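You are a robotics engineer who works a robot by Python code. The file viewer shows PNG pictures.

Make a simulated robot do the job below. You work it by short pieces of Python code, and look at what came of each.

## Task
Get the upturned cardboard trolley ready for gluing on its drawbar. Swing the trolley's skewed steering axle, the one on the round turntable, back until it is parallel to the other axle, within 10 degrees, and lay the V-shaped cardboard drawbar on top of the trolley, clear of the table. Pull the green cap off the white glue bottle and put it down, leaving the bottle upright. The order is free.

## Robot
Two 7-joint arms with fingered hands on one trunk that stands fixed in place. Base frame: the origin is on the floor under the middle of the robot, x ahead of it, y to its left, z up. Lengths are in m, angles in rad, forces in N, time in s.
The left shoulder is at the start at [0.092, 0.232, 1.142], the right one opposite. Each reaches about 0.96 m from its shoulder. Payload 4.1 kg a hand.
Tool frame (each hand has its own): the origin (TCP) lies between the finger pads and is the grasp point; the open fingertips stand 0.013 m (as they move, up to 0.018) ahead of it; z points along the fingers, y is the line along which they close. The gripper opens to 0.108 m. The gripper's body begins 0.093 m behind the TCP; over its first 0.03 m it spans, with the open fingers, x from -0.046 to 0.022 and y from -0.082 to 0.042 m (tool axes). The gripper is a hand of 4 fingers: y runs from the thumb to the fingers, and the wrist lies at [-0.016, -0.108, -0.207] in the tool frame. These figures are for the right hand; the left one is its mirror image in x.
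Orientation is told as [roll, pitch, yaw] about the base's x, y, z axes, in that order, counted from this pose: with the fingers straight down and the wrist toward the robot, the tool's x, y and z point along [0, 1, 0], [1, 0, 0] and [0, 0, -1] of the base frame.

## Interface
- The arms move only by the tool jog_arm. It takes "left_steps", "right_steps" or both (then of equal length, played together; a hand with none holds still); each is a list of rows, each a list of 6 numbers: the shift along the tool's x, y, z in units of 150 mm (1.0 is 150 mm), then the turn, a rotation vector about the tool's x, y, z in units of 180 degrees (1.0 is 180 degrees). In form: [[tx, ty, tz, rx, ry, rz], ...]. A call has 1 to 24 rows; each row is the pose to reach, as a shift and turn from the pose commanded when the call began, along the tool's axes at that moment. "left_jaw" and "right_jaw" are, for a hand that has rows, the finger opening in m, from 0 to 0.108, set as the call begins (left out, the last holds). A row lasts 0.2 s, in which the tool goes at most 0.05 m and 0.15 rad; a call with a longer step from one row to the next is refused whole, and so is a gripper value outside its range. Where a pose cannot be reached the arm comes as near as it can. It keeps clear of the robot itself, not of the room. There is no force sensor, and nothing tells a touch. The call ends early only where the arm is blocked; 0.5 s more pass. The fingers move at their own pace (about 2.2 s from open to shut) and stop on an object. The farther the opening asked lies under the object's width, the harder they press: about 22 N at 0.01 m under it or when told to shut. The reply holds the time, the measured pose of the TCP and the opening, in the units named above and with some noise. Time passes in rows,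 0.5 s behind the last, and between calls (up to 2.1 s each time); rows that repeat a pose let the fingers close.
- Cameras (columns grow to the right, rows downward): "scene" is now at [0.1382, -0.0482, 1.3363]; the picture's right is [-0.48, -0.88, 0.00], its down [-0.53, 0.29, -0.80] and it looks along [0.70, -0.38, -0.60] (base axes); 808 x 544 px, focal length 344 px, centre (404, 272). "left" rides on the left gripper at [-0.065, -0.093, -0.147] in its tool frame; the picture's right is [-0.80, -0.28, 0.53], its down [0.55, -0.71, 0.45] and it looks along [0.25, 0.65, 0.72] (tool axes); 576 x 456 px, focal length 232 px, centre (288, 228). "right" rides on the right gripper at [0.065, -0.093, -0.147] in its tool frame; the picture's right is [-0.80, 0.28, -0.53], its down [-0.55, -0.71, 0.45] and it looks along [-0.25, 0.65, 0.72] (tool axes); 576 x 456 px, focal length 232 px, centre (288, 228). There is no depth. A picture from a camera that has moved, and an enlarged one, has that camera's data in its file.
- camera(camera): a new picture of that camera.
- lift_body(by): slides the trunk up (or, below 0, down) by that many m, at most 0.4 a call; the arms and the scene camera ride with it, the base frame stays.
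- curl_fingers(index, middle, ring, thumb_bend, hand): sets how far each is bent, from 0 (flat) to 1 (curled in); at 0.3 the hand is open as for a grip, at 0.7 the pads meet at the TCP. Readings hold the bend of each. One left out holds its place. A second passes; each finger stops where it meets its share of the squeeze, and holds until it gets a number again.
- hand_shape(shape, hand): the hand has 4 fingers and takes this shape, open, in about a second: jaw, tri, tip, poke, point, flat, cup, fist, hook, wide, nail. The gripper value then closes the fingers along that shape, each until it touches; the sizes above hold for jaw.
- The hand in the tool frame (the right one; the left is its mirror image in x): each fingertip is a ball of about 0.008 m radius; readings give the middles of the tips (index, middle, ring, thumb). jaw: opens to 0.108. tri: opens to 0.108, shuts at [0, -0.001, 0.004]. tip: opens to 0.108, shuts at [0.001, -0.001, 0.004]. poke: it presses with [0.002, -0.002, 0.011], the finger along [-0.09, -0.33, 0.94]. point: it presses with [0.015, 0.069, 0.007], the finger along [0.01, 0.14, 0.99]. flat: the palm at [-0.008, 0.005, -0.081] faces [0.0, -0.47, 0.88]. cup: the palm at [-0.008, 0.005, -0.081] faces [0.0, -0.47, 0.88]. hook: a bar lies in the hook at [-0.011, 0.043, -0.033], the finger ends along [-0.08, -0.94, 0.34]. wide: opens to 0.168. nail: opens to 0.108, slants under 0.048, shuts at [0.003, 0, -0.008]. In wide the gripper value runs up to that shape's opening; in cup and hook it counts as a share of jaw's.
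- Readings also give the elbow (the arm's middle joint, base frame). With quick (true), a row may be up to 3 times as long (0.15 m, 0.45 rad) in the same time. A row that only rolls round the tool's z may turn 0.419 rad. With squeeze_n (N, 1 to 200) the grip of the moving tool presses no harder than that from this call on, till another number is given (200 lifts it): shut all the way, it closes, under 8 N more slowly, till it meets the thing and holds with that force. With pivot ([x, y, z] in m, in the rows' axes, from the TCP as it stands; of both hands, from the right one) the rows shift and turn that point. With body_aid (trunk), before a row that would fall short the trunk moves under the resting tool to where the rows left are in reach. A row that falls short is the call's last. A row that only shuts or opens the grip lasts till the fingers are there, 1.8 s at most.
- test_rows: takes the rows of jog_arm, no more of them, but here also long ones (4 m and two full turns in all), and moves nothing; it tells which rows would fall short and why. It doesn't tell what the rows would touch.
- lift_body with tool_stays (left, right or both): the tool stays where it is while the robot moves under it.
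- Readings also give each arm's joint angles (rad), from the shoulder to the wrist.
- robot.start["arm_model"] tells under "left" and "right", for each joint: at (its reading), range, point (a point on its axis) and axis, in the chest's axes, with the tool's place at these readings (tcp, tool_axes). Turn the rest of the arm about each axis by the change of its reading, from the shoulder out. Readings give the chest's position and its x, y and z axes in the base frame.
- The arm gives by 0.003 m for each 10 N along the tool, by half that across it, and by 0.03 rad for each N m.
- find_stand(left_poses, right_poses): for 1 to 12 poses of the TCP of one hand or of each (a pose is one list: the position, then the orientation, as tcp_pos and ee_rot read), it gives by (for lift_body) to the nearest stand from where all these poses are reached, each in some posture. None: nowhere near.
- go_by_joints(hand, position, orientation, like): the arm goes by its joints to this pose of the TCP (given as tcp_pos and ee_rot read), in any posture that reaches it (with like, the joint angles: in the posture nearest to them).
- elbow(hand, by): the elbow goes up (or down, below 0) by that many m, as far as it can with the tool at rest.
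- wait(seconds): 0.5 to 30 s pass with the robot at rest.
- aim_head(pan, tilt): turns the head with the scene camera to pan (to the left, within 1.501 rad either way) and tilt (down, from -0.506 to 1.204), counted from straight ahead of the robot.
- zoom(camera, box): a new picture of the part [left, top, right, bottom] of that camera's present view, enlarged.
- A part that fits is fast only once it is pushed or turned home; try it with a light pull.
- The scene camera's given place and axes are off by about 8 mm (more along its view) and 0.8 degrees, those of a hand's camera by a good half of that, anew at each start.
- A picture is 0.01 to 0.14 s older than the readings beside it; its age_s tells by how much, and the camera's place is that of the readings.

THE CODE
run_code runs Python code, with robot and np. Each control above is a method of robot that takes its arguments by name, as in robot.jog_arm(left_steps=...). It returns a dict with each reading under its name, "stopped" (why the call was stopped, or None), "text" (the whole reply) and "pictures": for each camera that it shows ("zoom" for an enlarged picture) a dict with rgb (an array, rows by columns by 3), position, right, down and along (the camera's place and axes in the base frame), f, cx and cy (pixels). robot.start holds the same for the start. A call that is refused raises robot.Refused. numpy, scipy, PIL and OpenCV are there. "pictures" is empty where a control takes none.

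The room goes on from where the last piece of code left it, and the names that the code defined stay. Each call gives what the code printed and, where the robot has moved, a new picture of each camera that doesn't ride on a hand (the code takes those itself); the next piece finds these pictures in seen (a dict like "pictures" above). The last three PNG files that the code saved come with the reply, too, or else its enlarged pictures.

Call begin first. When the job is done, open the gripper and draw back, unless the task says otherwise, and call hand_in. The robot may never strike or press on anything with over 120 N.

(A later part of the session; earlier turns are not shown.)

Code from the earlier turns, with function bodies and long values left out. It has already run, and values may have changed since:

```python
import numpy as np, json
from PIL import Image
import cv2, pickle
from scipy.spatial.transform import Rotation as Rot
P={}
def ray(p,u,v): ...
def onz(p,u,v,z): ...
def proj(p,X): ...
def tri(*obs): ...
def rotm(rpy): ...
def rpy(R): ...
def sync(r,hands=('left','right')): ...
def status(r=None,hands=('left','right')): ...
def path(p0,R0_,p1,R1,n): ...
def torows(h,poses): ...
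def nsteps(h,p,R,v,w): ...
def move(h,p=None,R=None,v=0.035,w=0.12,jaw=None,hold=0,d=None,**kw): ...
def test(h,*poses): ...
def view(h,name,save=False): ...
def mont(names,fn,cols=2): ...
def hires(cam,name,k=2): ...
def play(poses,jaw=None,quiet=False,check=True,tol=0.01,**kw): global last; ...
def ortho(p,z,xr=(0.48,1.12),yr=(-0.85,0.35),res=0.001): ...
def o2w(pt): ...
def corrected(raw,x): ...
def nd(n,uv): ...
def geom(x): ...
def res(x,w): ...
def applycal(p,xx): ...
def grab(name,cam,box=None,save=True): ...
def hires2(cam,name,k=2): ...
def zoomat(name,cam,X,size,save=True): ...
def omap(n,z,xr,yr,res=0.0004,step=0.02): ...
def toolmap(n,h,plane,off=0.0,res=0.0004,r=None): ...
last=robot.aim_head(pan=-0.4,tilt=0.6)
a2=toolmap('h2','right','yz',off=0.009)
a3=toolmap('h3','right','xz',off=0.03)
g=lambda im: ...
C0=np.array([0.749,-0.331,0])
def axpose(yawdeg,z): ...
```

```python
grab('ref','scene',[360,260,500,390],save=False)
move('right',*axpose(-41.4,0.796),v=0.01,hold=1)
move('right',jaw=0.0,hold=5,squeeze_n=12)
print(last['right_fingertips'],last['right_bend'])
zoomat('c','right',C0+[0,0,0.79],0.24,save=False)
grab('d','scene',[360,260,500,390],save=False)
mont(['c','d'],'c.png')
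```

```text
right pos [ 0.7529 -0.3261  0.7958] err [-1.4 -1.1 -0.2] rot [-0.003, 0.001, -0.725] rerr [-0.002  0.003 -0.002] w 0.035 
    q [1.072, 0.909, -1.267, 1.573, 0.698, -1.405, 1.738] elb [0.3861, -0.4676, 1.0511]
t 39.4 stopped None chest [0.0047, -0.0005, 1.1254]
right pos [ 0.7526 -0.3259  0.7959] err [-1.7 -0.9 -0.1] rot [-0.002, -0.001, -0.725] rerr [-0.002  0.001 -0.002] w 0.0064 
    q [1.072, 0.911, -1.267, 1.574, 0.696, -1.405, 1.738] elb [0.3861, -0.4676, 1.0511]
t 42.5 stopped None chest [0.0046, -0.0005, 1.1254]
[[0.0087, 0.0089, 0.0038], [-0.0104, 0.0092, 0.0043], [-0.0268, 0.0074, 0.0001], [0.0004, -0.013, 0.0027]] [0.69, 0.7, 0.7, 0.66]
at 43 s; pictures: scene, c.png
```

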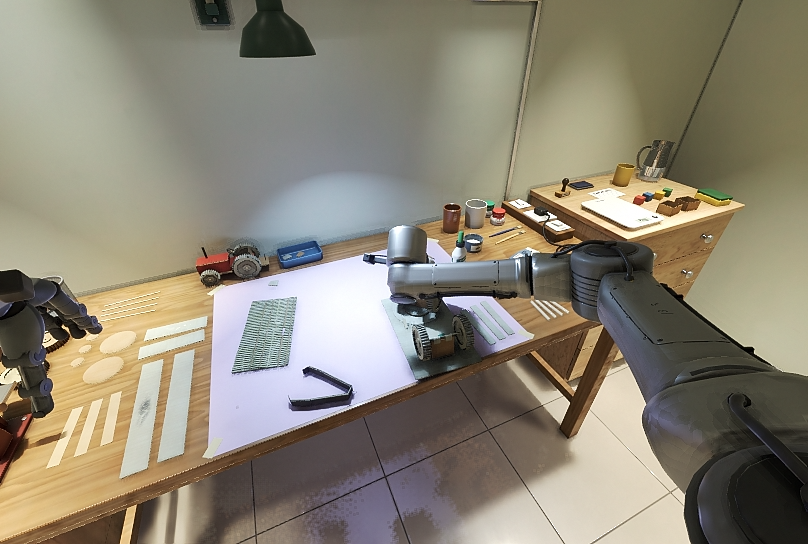

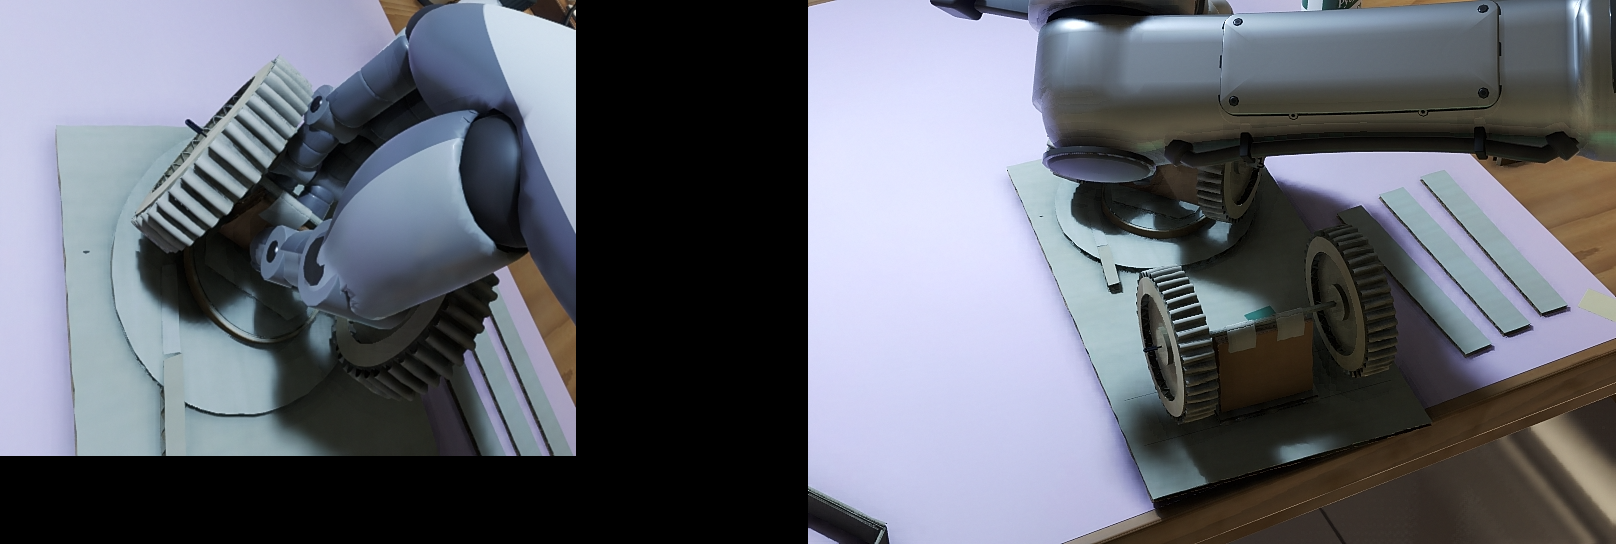

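```python
def twist(y0,y1,z,step=2.0):
    n=int(np.ceil(abs(y1-y0)/step))
    return play({'right':[axpose(y,z) for y in np.linspace(y0,y1,n+1)[1:]]})
twist(-41.4,-31.4,0.796)
print(last['right_fingertips'],last['right_bend'])
zoomat('c','right',C0+[0,0,0.79],0.24,save=False)
grab('e','scene',[360,260,500,390],save=False)
mont([omap('ref',0.755,(0.50,0.86),(-0.46,-0.20),res=0.0006),omap('e',0.755,(0.50,0.86),(-0.46,-0.20),res=0.0006),'c'],'c.png',cols=3)
```

```text
right pos [ 0.7509 -0.3256  0.7951] err [-2.3 -1.4 -0.9] rot [-0.005, 0.0, -0.549] rerr [-0.004  0.003 -0.001] w 0.0067 
    q [1.054, 0.956, -1.269, 1.613, 0.686, -1.288, 1.606] elb [0.3702, -0.4804, 1.0516]
t 44.0 stopped None chest [0.0044, -0.0006, 1.1254]
[[0.0087, 0.0089, 0.0038], [-0.0104, 0.0092, 0.0043], [-0.0268, 0.0074, 0.0001], [0.0004, -0.013, 0.0027]] [0.69, 0.7, 0.7, 0.66]
at 44 s; pictures: scene, c.png
```

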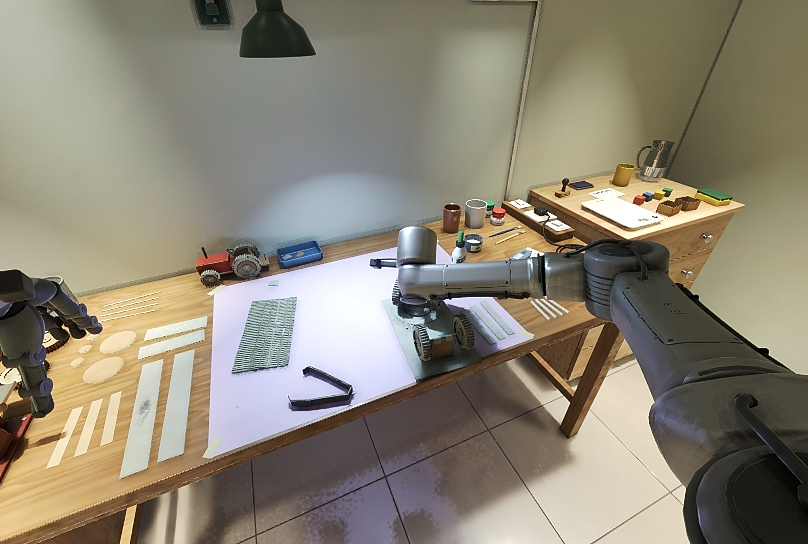

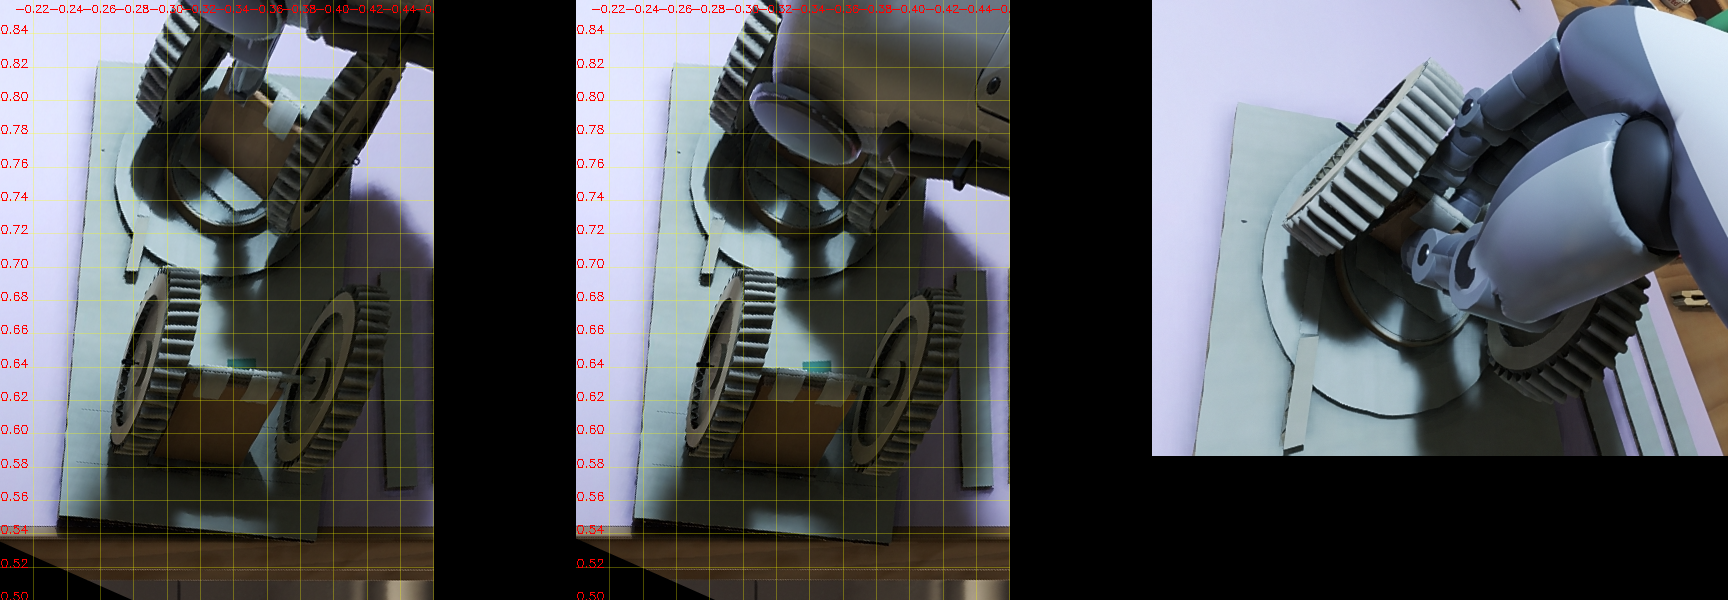

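```python
twist(-31.4,-5.3,0.796)
print(last['right_fingertips'],last['right_bend'])
zoomat('c','right',C0+[-0.02,0,0.79],0.3,save=False)
grab('e','scene',[360,260,500,390],save=False)
mont([omap('e',0.755,(0.50,0.86),(-0.46,-0.20),res=0.0006),'c'],'c.png',cols=2)
```

```text
right pos [ 0.7478 -0.3253  0.7969] err [-1.9 -2.3  0.9] rot [0.005, 0.004, -0.093] rerr [ 0.005  0.004 -0.001] w 0.0063 
    q [1.052, 1.068, -1.302, 1.656, 0.778, -0.942, 1.197] elb [0.3516, -0.51, 1.0673]
t 47.3 stopped None chest [0.004, -0.0002, 1.1202]
[[0.0087, 0.0089, 0.0038], [-0.0104, 0.0092, 0.0043], [-0.0268, 0.0074, 0.0001], [0.0004, -0.013, 0.0027]] [0.69, 0.7, 0.7, 0.66]
at 47 s; pictures: scene, c.png
```

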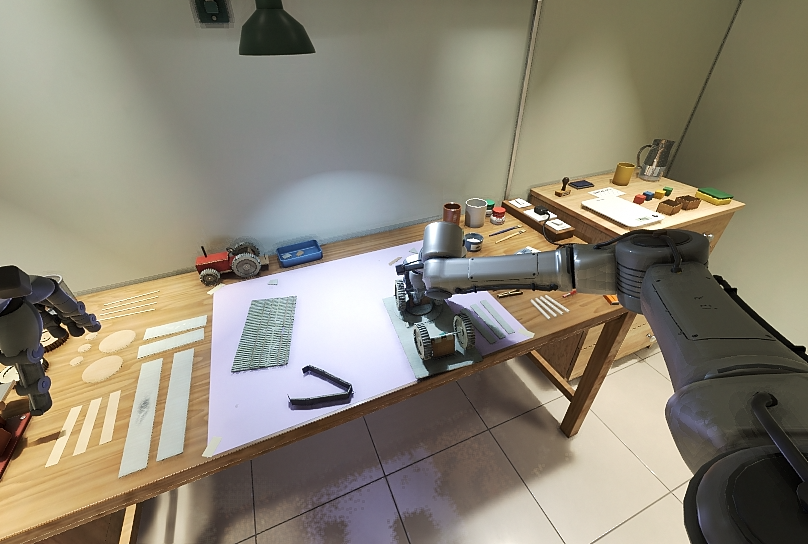

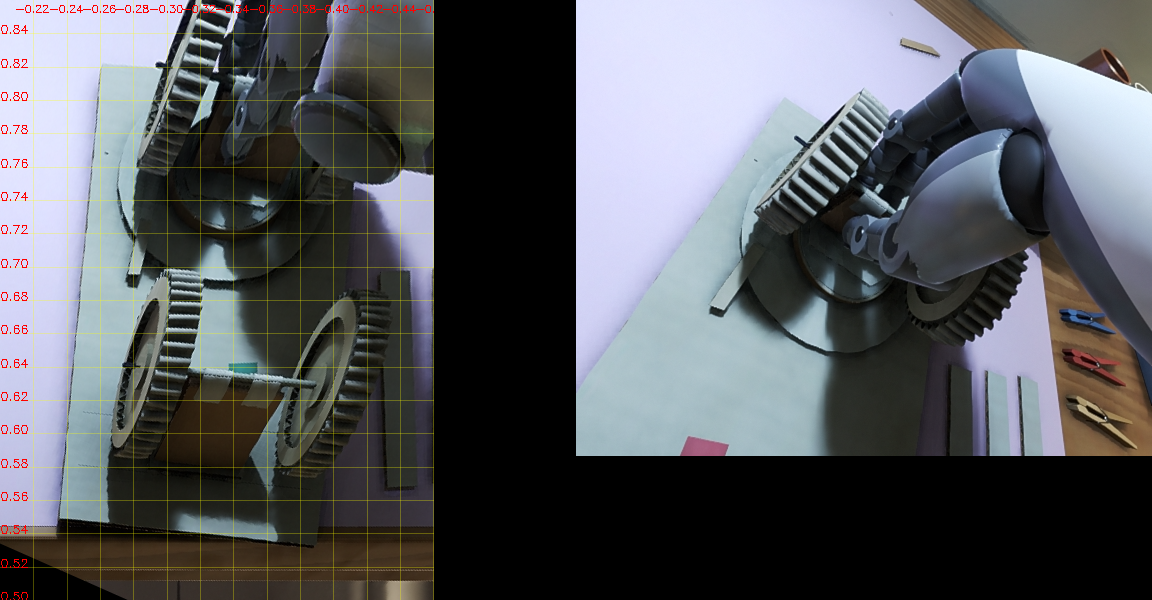

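```python
move('right',jaw=0.035,hold=3)
move('right',*axpose(-5.3,0.90),v=0.015)
move('right',[0.70,-0.41,1.0],rotm([0,0.3,0]),hold=2)
zoomat('T1','right',[0.68,-0.325,0.80],0.42,save=False)
hires2('right','R7')
move('right',[0.62,-0.38,1.0],rotm([0,0.1,-0.4]),hold=2)
hires2('right','R8')
Image.fromarray(P['R7']['rgb']).save('b.png');Image.fromarray(P['R8']['rgb']).save('c.png')
mont([omap('R7',0.810,(0.50,0.86),(-0.46,-0.20)),omap('R8',0.810,(0.50,0.86),(-0.46,-0.20))],'a.png')
```

```text
right pos [ 0.748  -0.3236  0.7957] err [-1.7 -0.6 -0.3] rot [0.005, 0.004, -0.093] rerr [ 0.005  0.004 -0.001] w 0.0348 
    q [1.052, 1.066, -1.302, 1.655, 0.778, -0.942, 1.197] elb [0.3516, -0.51, 1.0673]
t 49.5 stopped None chest [0.0042, -0.0002, 1.1202]
right pos [ 0.7499 -0.3229  0.8997] err [ 0.2  0.1 -0.3] rot [0.005, 0.004, -0.093] rerr [ 0.005  0.004 -0.001] w 0.0348 
    q [1.197, 1.152, -1.251, 1.742, 0.958, -1.072, 1.122] elb [0.3509, -0.5166, 1.1251]
t 51.3 stopped None chest [0.004, -0.0001, 1.1197]
right pos [ 0.6976 -0.4096  1.0009] err [-2.4  0.4  0.9] rot [0.008, 0.3, -0.003] rerr [ 0.008 -0.    -0.005] w 0.0348 
    q [1.379, 1.283, -1.185, 1.573, 1.524, -1.34, 0.618] elb [0.3254, -0.5332, 1.1972]
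t 52.8 stopped None chest [0.0049, -0.0011, 1.1221]
right pos [ 0.6195 -0.3814  0.9992] err [-0.5 -1.4 -0.8] rot [0.003, 0.107, -0.403] rerr [ 0.005  0.005 -0.003] w 0.0348 
    q [1.295, 1.489, -1.187, 2.119, 1.197, -1.372, 1.398] elb [0.2553, -0.5715, 1.2052]
t 54.3 stopped None chest [0.0046, -0.0012, 1.1221]
at 54 s; pictures: scene, b.png, c.png, a.png
```

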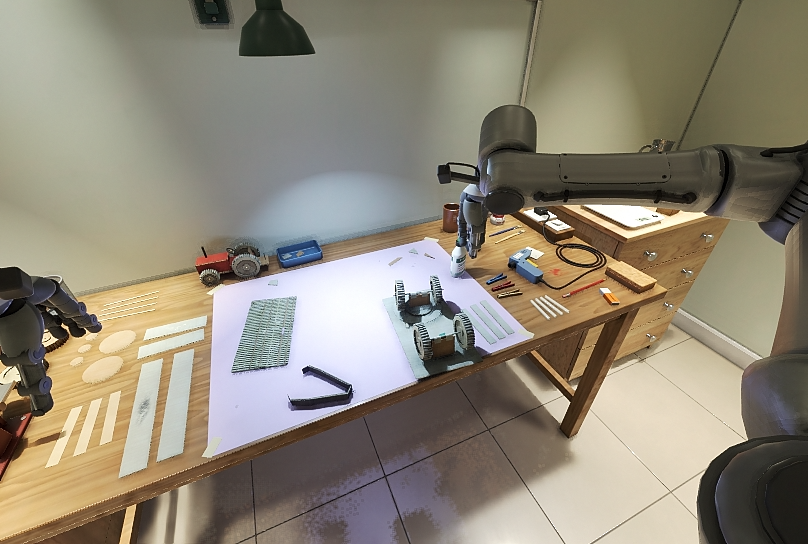

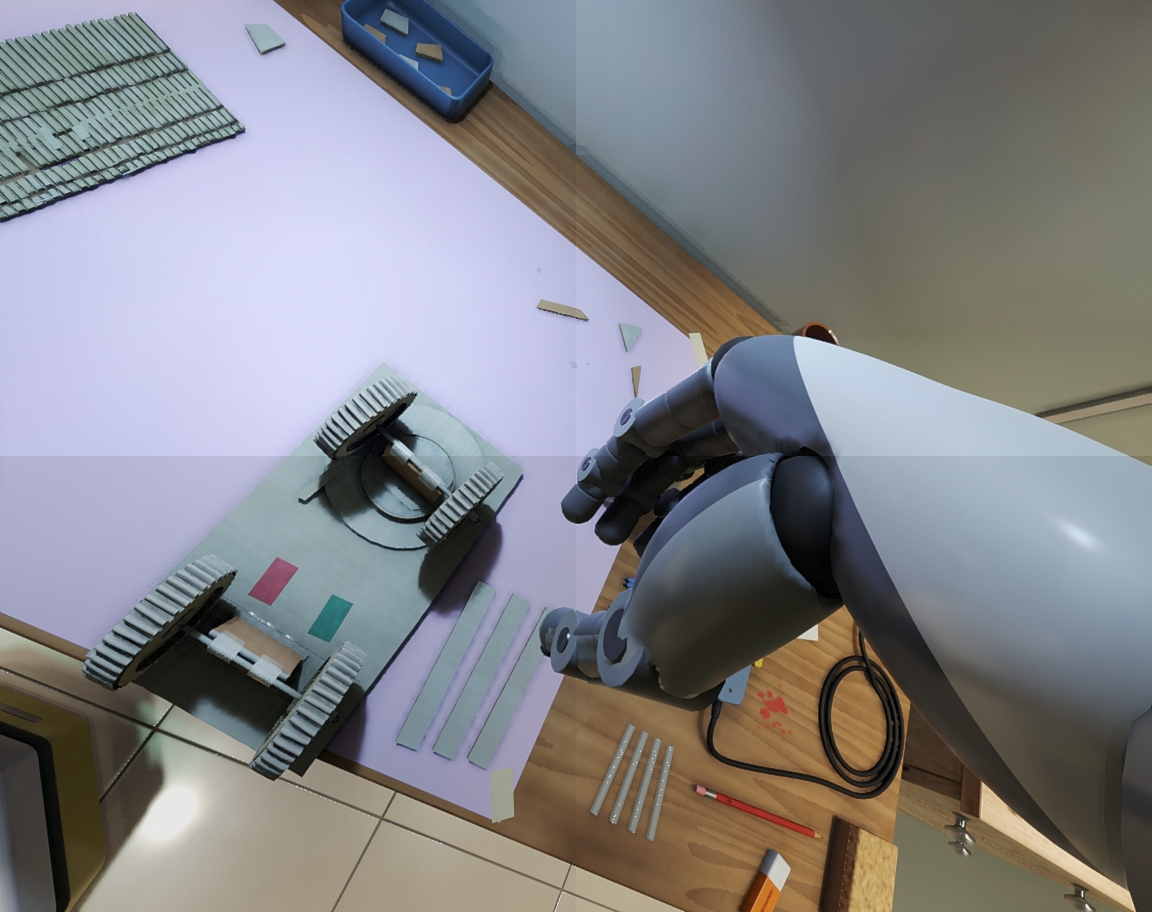

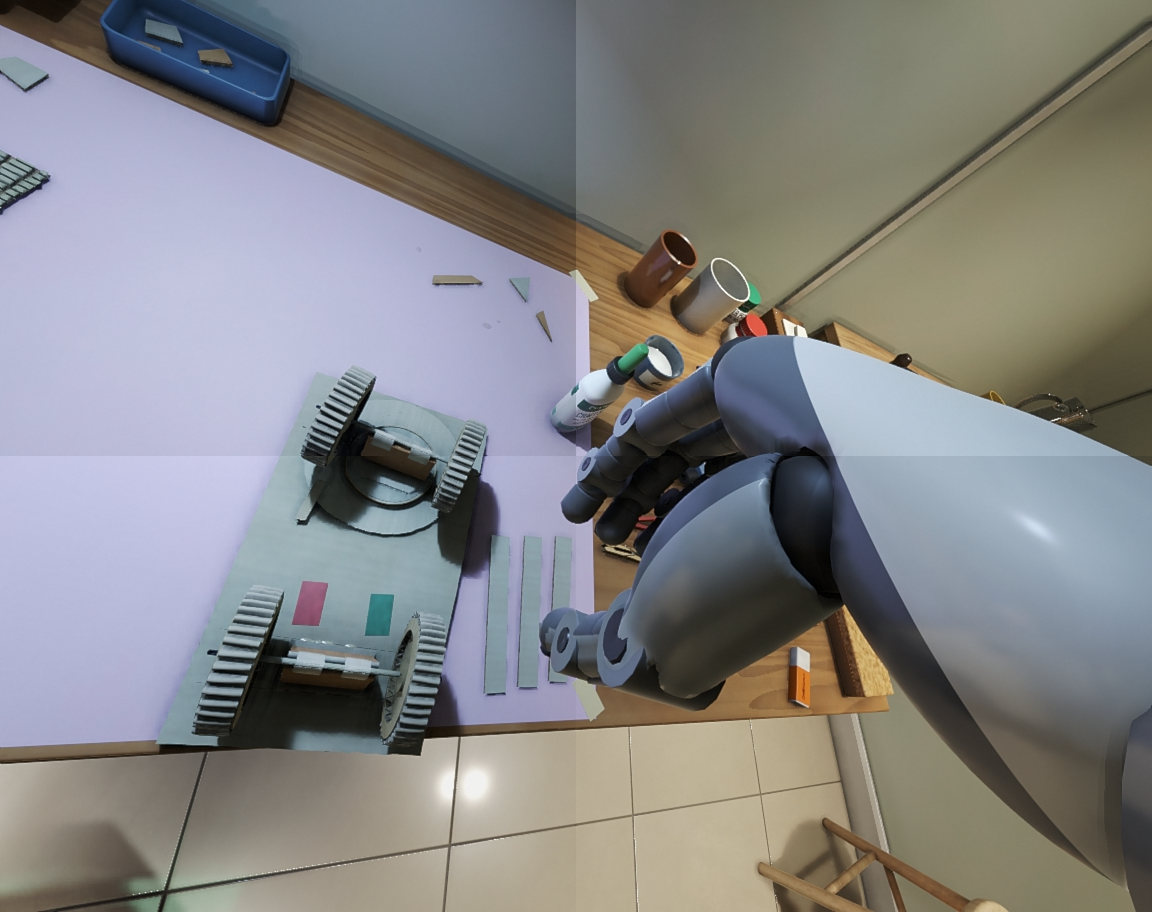

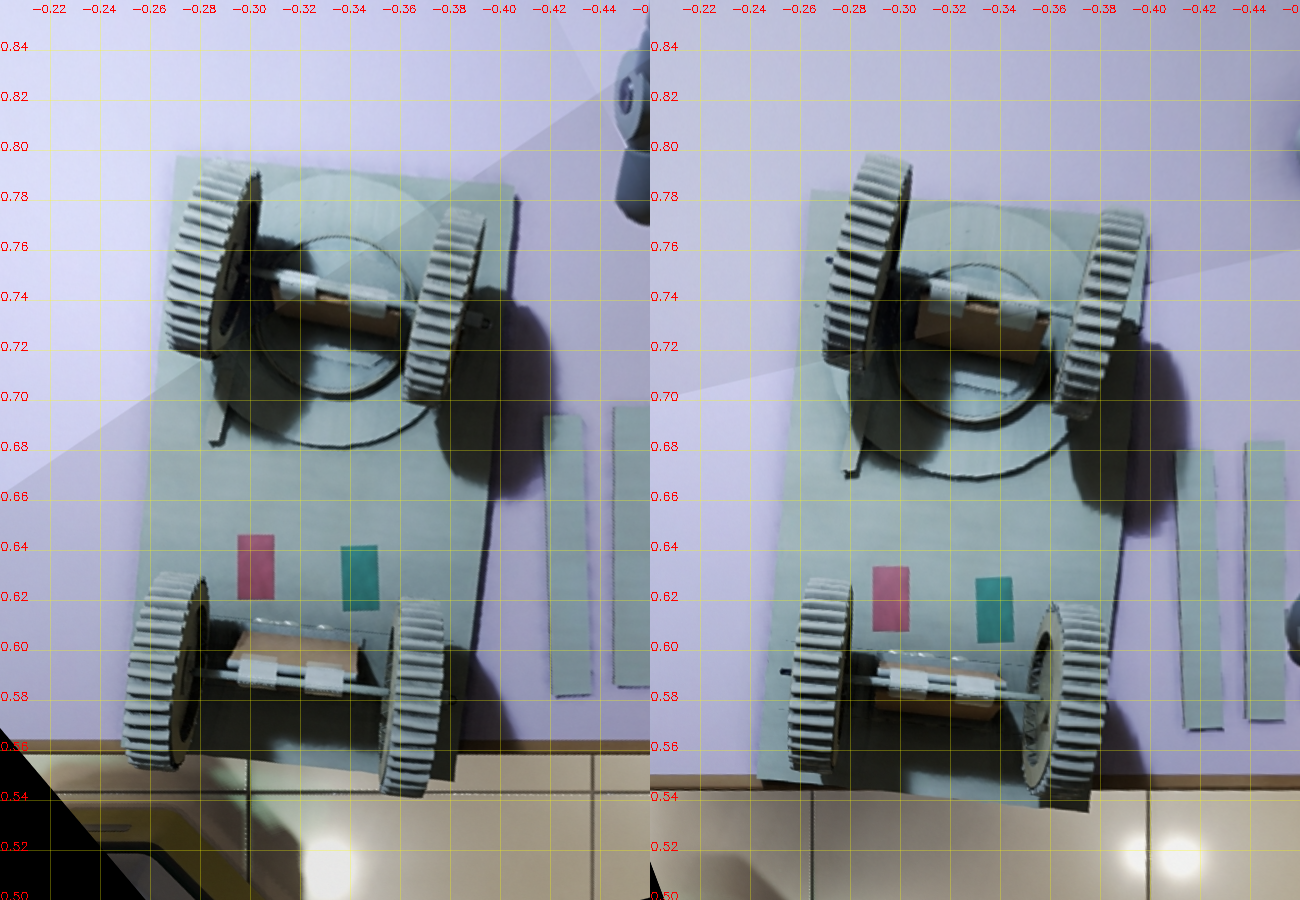

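```python
C0=np.array([0.7455,-0.3315,0])
move('right',*axpose(-10,0.92))
move('right',*axpose(-10,0.83),v=0.02)
zoomat('c','right',C0+[0,0,0.80],0.24,save=False)
move('right',*axpose(-10,0.796),v=0.01,hold=1)
move('right',jaw=0.0,hold=5,squeeze_n=12)
print(last['right_fingertips'],last['right_bend'])
zoomat('d','right',C0+[0,0,0.80],0.24,save=False)
twist(-10,0.8,0.796)
zoomat('e','right',C0+[0,0,0.80],0.24,save=False)
mont(['c','d','e'],'c.png',cols=3)
move('right',jaw=0.035,hold=3)
move('right',*axpose(-2,0.90),v=0.015)
move('right',[0.62,-0.38,1.0],rotm([0,0.1,-0.4]),hold=2)
zoomat('T2','right',[0.67,-0.325,0.80],0.40,save=False)
Image.fromarray(omap('T2',0.810,(0.50,0.86),(-0.46,-0.20))).save('a.png')
```

```text
right pos [ 0.7459 -0.3239  0.9222] err [-1.  -0.3  2.2] rot [-0.003, 0.003, -0.183] rerr [-0.002  0.003 -0.008] w 0.0348 
    q [1.26, 1.166, -1.297, 1.765, 0.963, -1.129, 1.225] elb [0.3517, -0.5177, 1.1474]
t 55.9 stopped None chest [0.0046, -0.0012, 1.1235]
right pos [ 0.7441 -0.3239  0.832 ] err [-2.8 -0.3  2. ] rot [-0.003, 0.003, -0.181] rerr [-0.002  0.003 -0.006] w 0.0348 
    q [1.131, 1.101, -1.34, 1.714, 0.805, -1.03, 1.302] elb [0.3529, -0.5124, 1.0954]
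t 57.4 stopped None chest [0.0049, -0.0014, 1.1211]
right pos [ 0.7454 -0.3244  0.7959] err [-1.5 -0.8 -0.1] rot [-0.003, 0.003, -0.183] rerr [-0.002  0.003 -0.008] w 0.0348 
    q [1.079, 1.065, -1.346, 1.672, 0.745, -0.993, 1.321] elb [0.3546, -0.5084, 1.0739]
t 58.7 stopped None chest [0.005, -0.0015, 1.1211]
right pos [ 0.7454 -0.3244  0.7957] err [-1.5 -0.8 -0.3] rot [-0.003, 0.003, -0.183] rerr [-0.002  0.003 -0.008] w 0.0069 
    q [1.079, 1.065, -1.346, 1.672, 0.745, -0.993, 1.321] elb [0.3546, -0.5084, 1.0739]
t 61.4 stopped None chest [0.0051, -0.0015, 1.1211]
[[0.0088, 0.0092, 0.004], [-0.01, 0.0084, 0.0036], [-0.0275, 0.007, 0.0], [-0.0003, -0.0128, 0.0032]] [0.69, 0.7, 0.7, 0.65]
right pos [ 0.7433 -0.3242  0.797 ] err [-2.1 -0.7  1. ] rot [0.0, 0.004, 0.008] rerr [-0.     0.004 -0.006] w 0.0059 
    q [1.08, 1.098, -1.356, 1.667, 0.819, -0.855, 1.115] elb [0.346, -0.5163, 1.0832]
t 63.9 stopped None chest [0.0049, -0.0015, 1.1211]
right pos [ 0.745  -0.3241  0.796 ] err [-0.4 -0.6  0. ] rot [0.0, 0.004, 0.008] rerr [-0.     0.004 -0.006] w 0.0341 
    q [1.08, 1.096, -1.356, 1.665, 0.819, -0.853, 1.115] elb [0.3472, -0.5166, 1.0822]
t 66.0 stopped None chest [0.005, -0.0015, 1.1211]
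right pos [ 0.7458 -0.3246  0.8977] err [ 0.  -1.1 -2.3] rot [0.002, 0.002, -0.033] rerr [0.002 0.002 0.002] w 0.0341 
    q [1.218, 1.175, -1.311, 1.754, 0.974, -0.997, 1.091] elb [0.3431, -0.5211, 1.1395]
t 68.0 stopped None chest [0.006, -0.0005, 1.1258]
right pos [ 0.6177 -0.3811  0.9995] err [-2.3 -1.1 -0.5] rot [-0.001, 0.105, -0.405] rerr [ 0.001  0.005 -0.005] w 0.0341 
    q [1.346, 1.496, -1.251, 2.126, 1.199, -1.354, 1.41] elb [0.2558, -0.5702, 1.2125]
t 69.8 stopped None chest [0.0036, -0.0009, 1.1218]
at 70 s; pictures: scene, c.png, a.png
```

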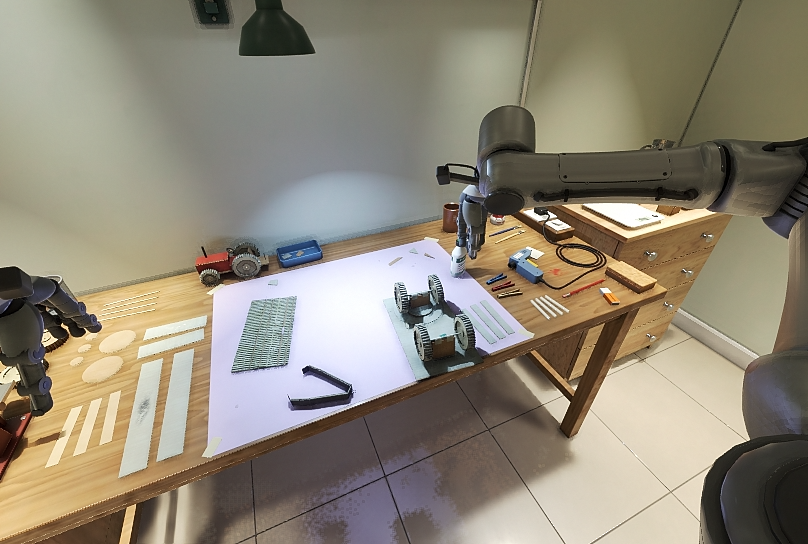

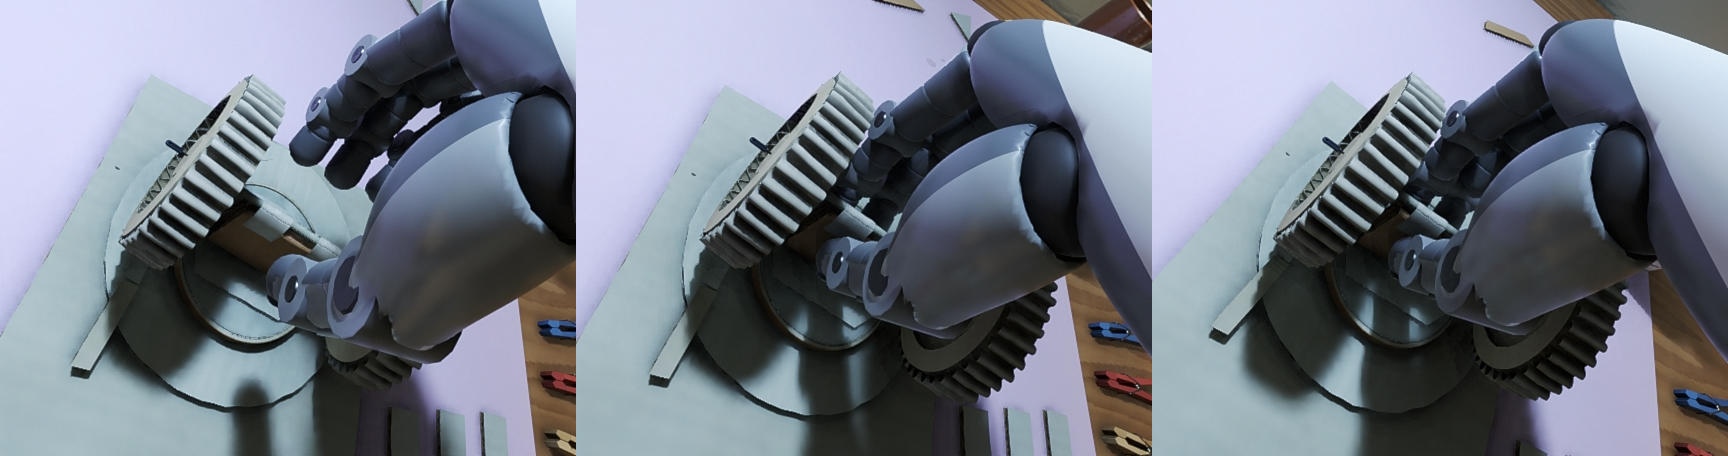

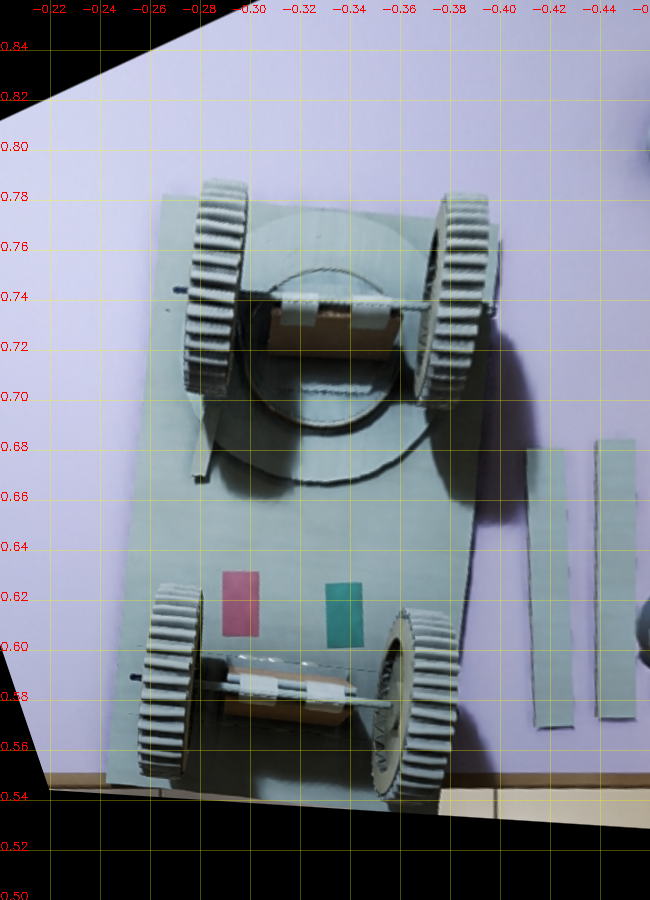

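```python
m1=omap('T2',0.755,(0.52,0.84),(-0.44,-0.22))
test('right',([0.60,-0.14,0.93],rotm([0,0,-0.89])),([0.625,-0.068,0.76],rotm([0,0,-0.89])))
move('right',[0.58,-0.2,1.0],rotm([0,0,-0.7]))
move('right',[0.615,-0.08,0.88],rotm([0,0,-0.89]),hold=2)
zoomat('D1','right',[0.61,-0.05,0.76],0.2,save=False)
zoomat('D2','scene',[0.61,-0.05,0.78],0.25,save=False)
mont([m1,omap('D1',0.767,(0.52,0.72),(-0.16,0.06))],'a.png')
mont(['D1','D2'],'b.png')
```

```text
every row is in reach
right fingertips at the last pose, as now bent (base frame): [[0.647, -0.082, 0.757], [0.633, -0.094, 0.757], [0.619, -0.106, 0.761], [0.607, -0.05, 0.758]]
right pos [ 0.5799 -0.2018  1.0022] err [-0.1 -1.8  2.2] rot [0.0, -0.002, -0.706] rerr [-0.001 -0.002 -0.006] w 0.0341 
    q [1.562, 1.093, -1.351, 2.314, 1.208, -1.834, 2.208] elb [0.3832, -0.4728, 1.2177]
t 71.6 stopped None chest [0.0038, -0.0006, 1.1214]
right pos [ 0.6128 -0.0819  0.8788] err [-2.2 -1.9 -1.2] rot [0.001, 0.001, -0.894] rerr [ 0.001 -0.    -0.004] w 0.0341 
    q [1.571, 0.665, -1.593, 2.011, 1.18, -1.792, 2.562] elb [0.4614, -0.3358, 1.1719]
t 73.9 stopped None chest [0.0044, 0.0015, 1.1189]
at 74 s; pictures: scene, a.png, b.png
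```

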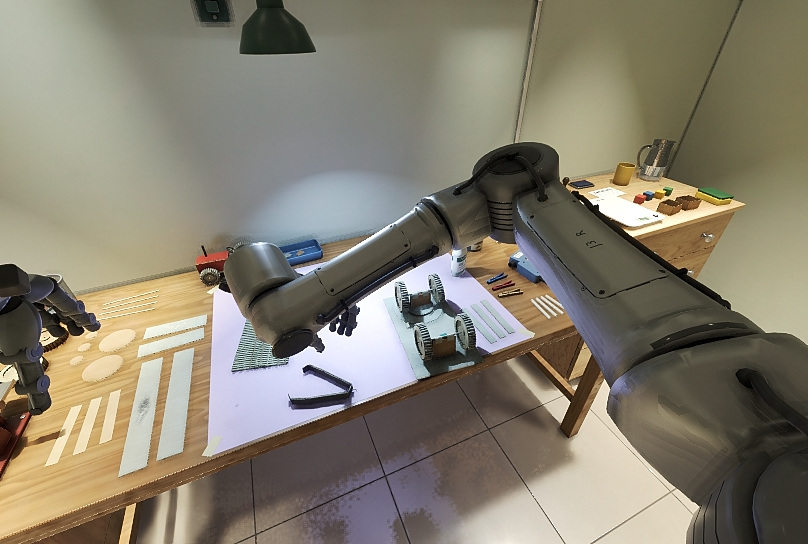

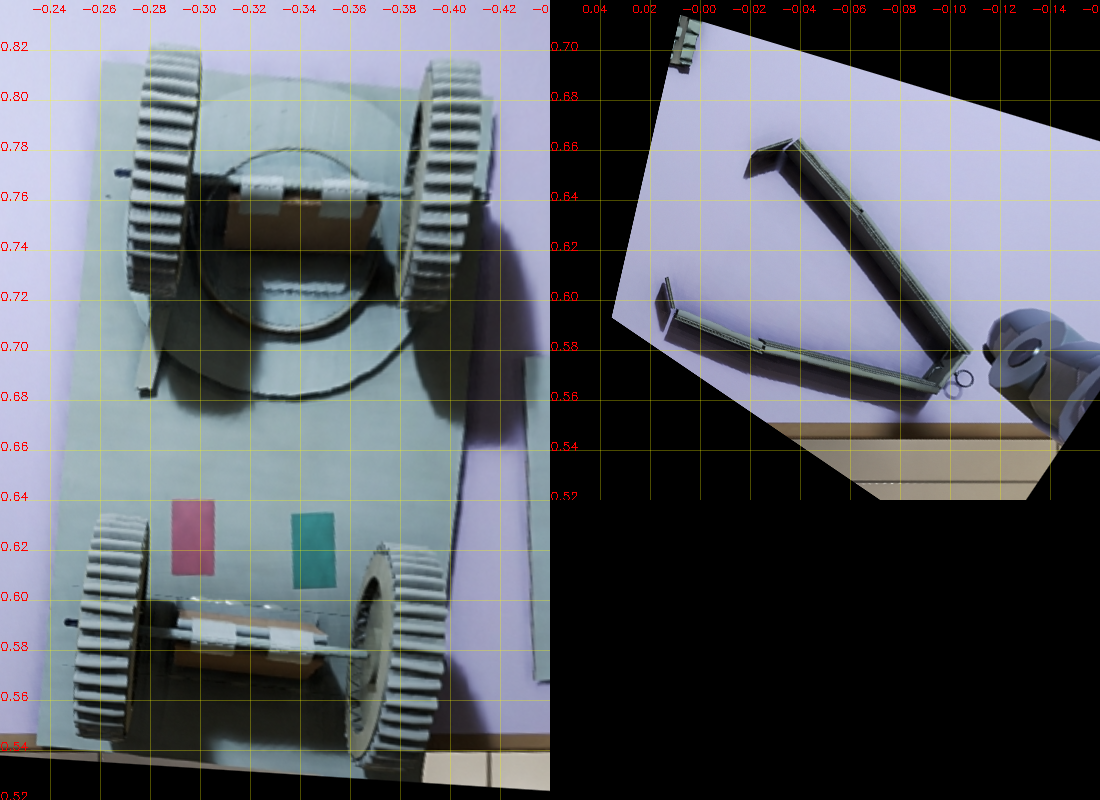

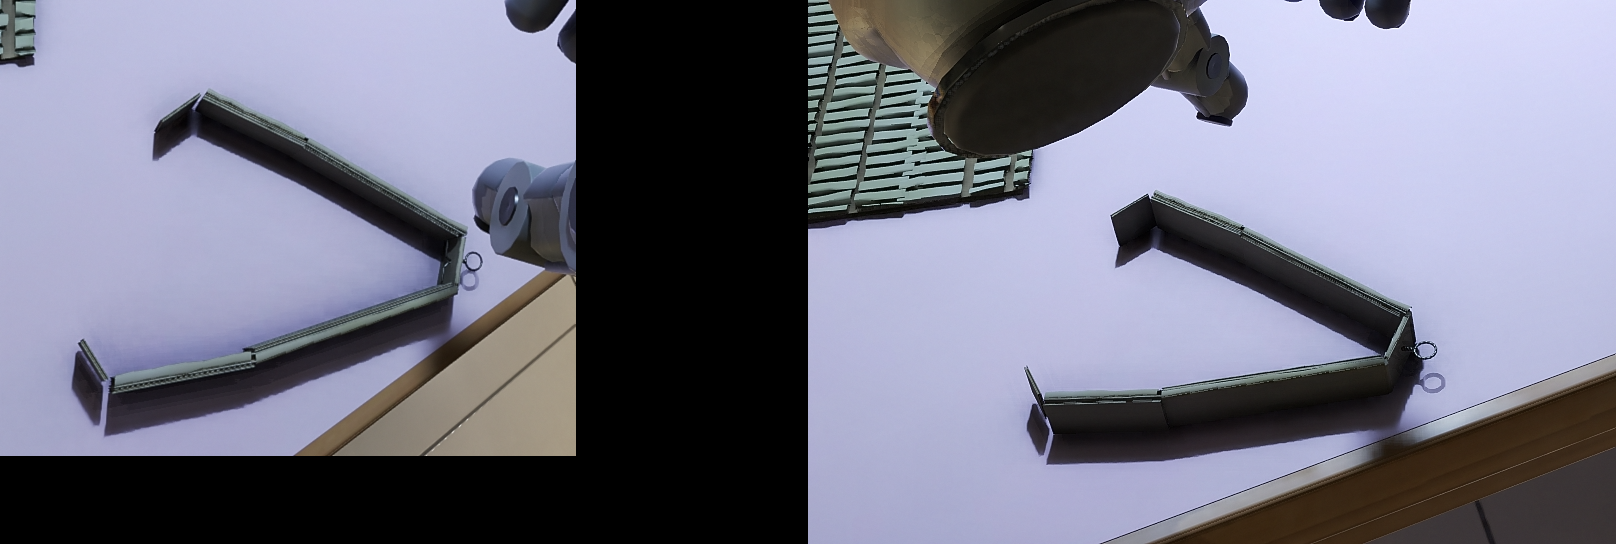

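```python
DB=np.array([(0.659,-0.023),(0.663,-0.038),(0.635,-0.064),(0.579,-0.106),(0.564,-0.094),(0.582,-0.025),(0.594,0.010),(0.608,0.013)])
DBp=np.vstack([np.linspace(DB[i],DB[i+1],12) for i in range(7)]+[[[0.5665,-0.110]]])
def r2(a): return np.array([[np.cos(a),-np.sin(a)],[np.sin(a),np.cos(a)]])
def boxd(Q,c,a,h):
    q=abs((Q-c)@r2(a))-h
    return np.linalg.norm(np.maximum(q,0),axis=1)+np.minimum(q.max(1),0)
aR,aF=np.radians(-6.1),np.radians(-3.7); cR,cF=np.array([0.582,-0.318]),np.array([0.741,-0.334])
WH=[(cR+r2(aR)@[0,s*0.049],aR) for s in(1,-1)]+[(cF+r2(aF)@[0,s*0.0475],aF) for s in(1,-1)]
def hand_spheres(w):
    k=(w-0.035)/2; S=[]
    for x0,x1 in((0.009,0.014),(-0.01,-0.009),(-0.028,-0.03)):
        ch=np.array([(x0,0.026+k,0.004),(x1,0.037+k*.85,-0.009),(x1,0.044+k*.5,-0.035),(x1,0.033,-0.085)])
        for i in range(3): S+=[np.r_[q,0.0095] for q in np.linspace(ch[i],ch[i+1],5)]
    ch=np.array([(-0.001,-0.026-k,0.003,.009),(0,-0.036-k*.8,-0.021,.011),(0.003,-0.042-k*.45,-0.056,.015),(0.005,-0.03,-0.09,.019)])
    for i in range(3): S+=list(np.linspace(ch[i],ch[i+1],5))
    for xx in(-0.035,-0.012,0.01):
        for yy,zz in((0.03,-0.092),(0,-0.102),(-0.03,-0.118),(-0.06,-0.13)): S.append([xx,yy,zz,0.016])
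    return np.array(S)
def hand_clear(p,R,w):
    S=hand_spheres(w);X=p+S[:,:3]@R.T;o=[]
    for c,a in WH:
        q=(X[:,:2]-c)@r2(a); dz=np.maximum(0.81-X[:,2],0)*0+np.maximum(X[:,2]-0.81,0)
        d1=np.hypot(q[:,0],dz)-0.040;d2=abs(q[:,1])-0.010
        o.append((np.hypot(np.maximum(d1,0),np.maximum(d2,0))+np.minimum(np.maximum(d1,d2),0)-S[:,3]).min())
    for c,a in((cR,aR),(cF,aF)):
        d=boxd(X[:,:2],c,a,np.array([0.005,0.04]));o.append((np.hypot(np.maximum(d,0),np.maximum(X[:,2]-0.813,0))-S[:,3]).min())
    return min(o)
cB=np.array([0.6735,-0.3265]); dbc=np.array([0.605,-0.053])
def db_clear(Q):
    w=min(boxd(Q,c,a,np.array([0.040,0.010])).min() for c,a in WH)-0.003
    s=boxd(Q,cR,aR,np.array([0.012,0.028])).min()-0.003
    ring=np.linalg.norm(Q-[0.7455,-0.336],axis=1).min()-0.037-0.003
    disc=min(np.linalg.norm(Q-[0.7455,-0.335],axis=1).min()-0.065,boxd(Q,np.array([0.702,-0.281]),aR,np.array([0.02,0.004])).min())-0.003
    edge=-boxd(Q,cB,np.radians(-5.2),np.array([0.137,0.077])).max()
    return w,s,ring,disc,edge
armdir=(DB[2]-DB[3])/np.linalg.norm(DB[2]-DB[3]); yaw0=np.arctan2(armdir[1],armdir[0])-np.pi/2
print(np.degrees(yaw0))
out=[]
for th in np.radians(np.arange(0,65,4)):
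  for cx in np.arange(0.62,0.70,0.003):
    for cy in np.arange(-0.37,-0.27,0.004):
        Q=(DBp-dbc)@r2(th).T+[cx,cy]; c=db_clear(Q)
        if min(c[:3])>0.003 and c[4]>-0.012:
            best=max((hand_clear(np.r_[r2(th)@(DB[3]+s*armdir-dbc)+[cx,cy],0.77],rotm([0,0,yaw0+th]),0.022),s) for s in (0.045,0.055,0.065,0.075,0.085))
            out.append((np.degrees(th),cx,cy,*c,*best))
out=np.array(out);print(len(out))
sc=np.minimum(out[:,3:6].min(1),out[:,8])
print(out[np.argsort(-sc)[:10]])
sc2=np.minimum(np.minimum(sc,out[:,6]+0.004),out[:,7]+0.008)
print(out[np.argsort(-sc2)[:10]])
```

```text
-53.130102354156
59
[[48.      0.656  -0.338   0.0069  0.0032  0.0222 -0.0059 -0.001   0.0016  0.075 ]
 [48.      0.656  -0.342   0.0105  0.0036  0.0219 -0.0062 -0.005   0.0014  0.075 ]
 [48.      0.656  -0.346   0.008   0.0041  0.0214 -0.0066 -0.009   0.0011  0.075 ]
 [44.      0.653  -0.346   0.0062  0.0032  0.0233 -0.0047 -0.0107  0.0009  0.085 ]
 [44.      0.656  -0.338   0.0034  0.0053  0.0213 -0.0069 -0.0024 -0.0006  0.075 ]
 [44.      0.656  -0.342   0.0074  0.0057  0.0207 -0.0074 -0.0064 -0.0009  0.075 ]
 [52.      0.659  -0.334   0.0063  0.004   0.0197 -0.0082  0.005  -0.0009  0.065 ]
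 [52.      0.659  -0.342   0.0095  0.0048  0.0196 -0.0084 -0.003  -0.001   0.075 ]
 [52.      0.659  -0.35    0.0074  0.0057  0.0194 -0.0086 -0.011  -0.0011  0.085 ]
 [48.      0.659  -0.338   0.0066  0.0062  0.0192 -0.0089 -0.0007 -0.0011  0.065 ]]
[[40.      0.653  -0.342   0.0044  0.0051  0.0226 -0.0056 -0.0078 -0.0014  0.085 ]
 [48.      0.656  -0.338   0.0069  0.0032  0.0222 -0.0059 -0.001   0.0016  0.075 ]
 [48.      0.656  -0.342   0.0105  0.0036  0.0219 -0.0062 -0.005   0.0014  0.075 ]
 [48.      0.656  -0.346   0.008   0.0041  0.0214 -0.0066 -0.009   0.0011  0.075 ]
 [44.      0.653  -0.346   0.0062  0.0032  0.0233 -0.0047 -0.0107  0.0009  0.085 ]
 [44.      0.656  -0.338   0.0034  0.0053  0.0213 -0.0069 -0.0024 -0.0006  0.075 ]
 [44.      0.656  -0.342   0.0074  0.0057  0.0207 -0.0074 -0.0064 -0.0009  0.075 ]
 [56.      0.659  -0.35    0.0063  0.0041  0.0203 -0.0077 -0.0089 -0.0017  0.075 ]
 [44.      0.656  -0.346   0.0088  0.0062  0.0203 -0.0077 -0.0104 -0.0021  0.085 ]
 [40.      0.653  -0.346   0.0061  0.0056  0.0221 -0.006  -0.0118 -0.0017  0.085 ]]
at 74 s; pictures: none, as the robot has not moved
```

```python
arms={'A':(DB[3],armdir),'B':(DB[4],(DB[5]-DB[4])/np.linalg.norm(DB[5]-DB[4]))}
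cands=[]
for th in np.radians(np.arange(-180,180,5)):
  Q0=(DBp-dbc)@r2(th).T
  for cx in np.arange(0.62,0.70,0.003):
    for cy in np.arange(-0.385,-0.265,0.004):
        c=db_clear(Q0+[cx,cy])
        if min(c[:3])>0.003 and c[4]>-0.016: cands.append((th,cx,cy,c))
print(len(cands))
out=[]
for th,cx,cy,c in cands:
    for ai,(a0,ad) in enumerate(arms.values()):
        for fl in (0,1):
            y0=np.arctan2(ad[1],ad[0])-np.pi/2+fl*np.pi
            y1=(y0+th+np.pi)%(2*np.pi)-np.pi; y0=(y0+np.pi)%(2*np.pi)-np.pi
            best=max((hand_clear(np.r_[r2(th)@(a0+s*ad-dbc)+[cx,cy],0.77],rotm([0,0,y1]),0.022),s) for s in (0.045,0.055,0.065,0.075,0.085))
            out.append((np.degrees(th),cx,cy,*c,*best,ai,np.degrees(y0),np.degrees(y1)))
out=np.array(out)
sc=np.minimum(out[:,3:6].min(1),out[:,8])
o=out[np.argsort(-sc)]
np.set_printoptions(linewidth=200)
seen_=set()
for r_ in o:
    k=(round(r_[0]/10),r_[10],round(r_[11]))
    if k not in seen_ and len(seen_)<25: seen_.add(k);print(r_)
```

```text
167
[100.       0.641   -0.385    0.0063   0.007    0.0405   0.0132  -0.0137   0.0192   0.045    1.     165.3791 -94.6209]
[100.       0.641   -0.385    0.0063   0.007    0.0405   0.0132  -0.0137   0.007    0.045    1.     -14.6209  85.3791]
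[-165.        0.653    -0.309     0.0051    0.0059    0.0233   -0.0048   -0.0054    0.0043    0.055     1.      -14.6209 -179.6209]
[-180.        0.659    -0.305     0.0045    0.0041    0.0222   -0.006    -0.0034    0.0037    0.075     1.      -14.6209  165.3791]
[ 35.       0.65    -0.345    0.0037   0.0058   0.023   -0.0052  -0.0119   0.0048   0.075    0.     126.8699 161.8699]
[-170.        0.653    -0.313     0.0047    0.0035    0.0247   -0.006     0.0003    0.0045    0.055     1.      165.3791   -4.6209]
[-170.        0.653    -0.313     0.0047    0.0035    0.0247   -0.006     0.0003    0.0048    0.075     1.      -14.6209  175.3791]
[-180.        0.662    -0.297     0.003     0.0062    0.0213   -0.0069   -0.0116    0.0046    0.045     0.      126.8699  -53.1301]
[ 50.       0.656   -0.345    0.0083   0.003    0.0221  -0.0059  -0.0072   0.0022   0.085    0.     126.8699 176.8699]
[  55.        0.659    -0.345     0.0072    0.004     0.02     -0.008    -0.0045    0.0021    0.085     0.      126.8699 -178.1301]
[ 50.       0.656   -0.345    0.0083   0.003    0.0221  -0.0059  -0.0072   0.002    0.075    0.     -53.1301  -3.1301]
[-165.        0.653    -0.309     0.0051    0.0059    0.0233   -0.0048   -0.0054    0.0018    0.065     1.      165.3791    0.3791]
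[-175.        0.656    -0.305     0.0068    0.0032    0.0241   -0.007    -0.0057    0.0016    0.055     1.      165.3791   -9.6209]
[ 45.       0.656   -0.337    0.0032   0.0047   0.0217  -0.0064  -0.0011  -0.       0.075    0.     -53.1301  -8.1301]
[ 55.       0.659   -0.353    0.0044   0.0048   0.0203  -0.0077  -0.0124  -0.0009   0.085    0.     -53.1301   1.8699]
[100.       0.638   -0.381    0.0055   0.0036   0.0395   0.0123  -0.01    -0.0012   0.055    0.     -53.1301  46.8699]
[ 55.       0.659   -0.353    0.0044   0.0048   0.0203  -0.0077  -0.0124  -0.0015   0.045    1.     -14.6209  40.3791]
[-150.        0.656    -0.301     0.0052    0.0187    0.0103   -0.0175   -0.0156   -0.0028    0.075     1.      -14.6209 -164.6209]
[ 30.       0.656   -0.349    0.0039   0.0159   0.0132  -0.0151  -0.0158  -0.003    0.075    0.     126.8699 156.8699]
[-145.        0.656    -0.305     0.0047    0.0234    0.0066   -0.0211   -0.0112   -0.0033    0.075     1.      -14.6209 -159.6209]
[ 50.       0.662   -0.353    0.0075   0.0098   0.0158  -0.0122  -0.0146  -0.0035   0.045    1.     -14.6209  35.3791]
[ 25.       0.662   -0.349    0.0042   0.0259   0.004   -0.0244  -0.0151  -0.0037   0.065    1.     -14.6209  10.3791]
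[ 35.       0.665   -0.349    0.004    0.0211   0.0075  -0.0207  -0.0146  -0.0038   0.075    1.     -14.6209  20.3791]
[ 30.       0.665   -0.349    0.0032   0.0248   0.0046  -0.0236  -0.0149  -0.0039   0.075    1.     -14.6209  15.3791]
[-160.        0.668    -0.305     0.0035    0.0236    0.0061   -0.0219   -0.0119   -0.0044    0.085     0.      126.8699  -33.1301]
at 74 s; pictures: none, as the robot has not moved
```

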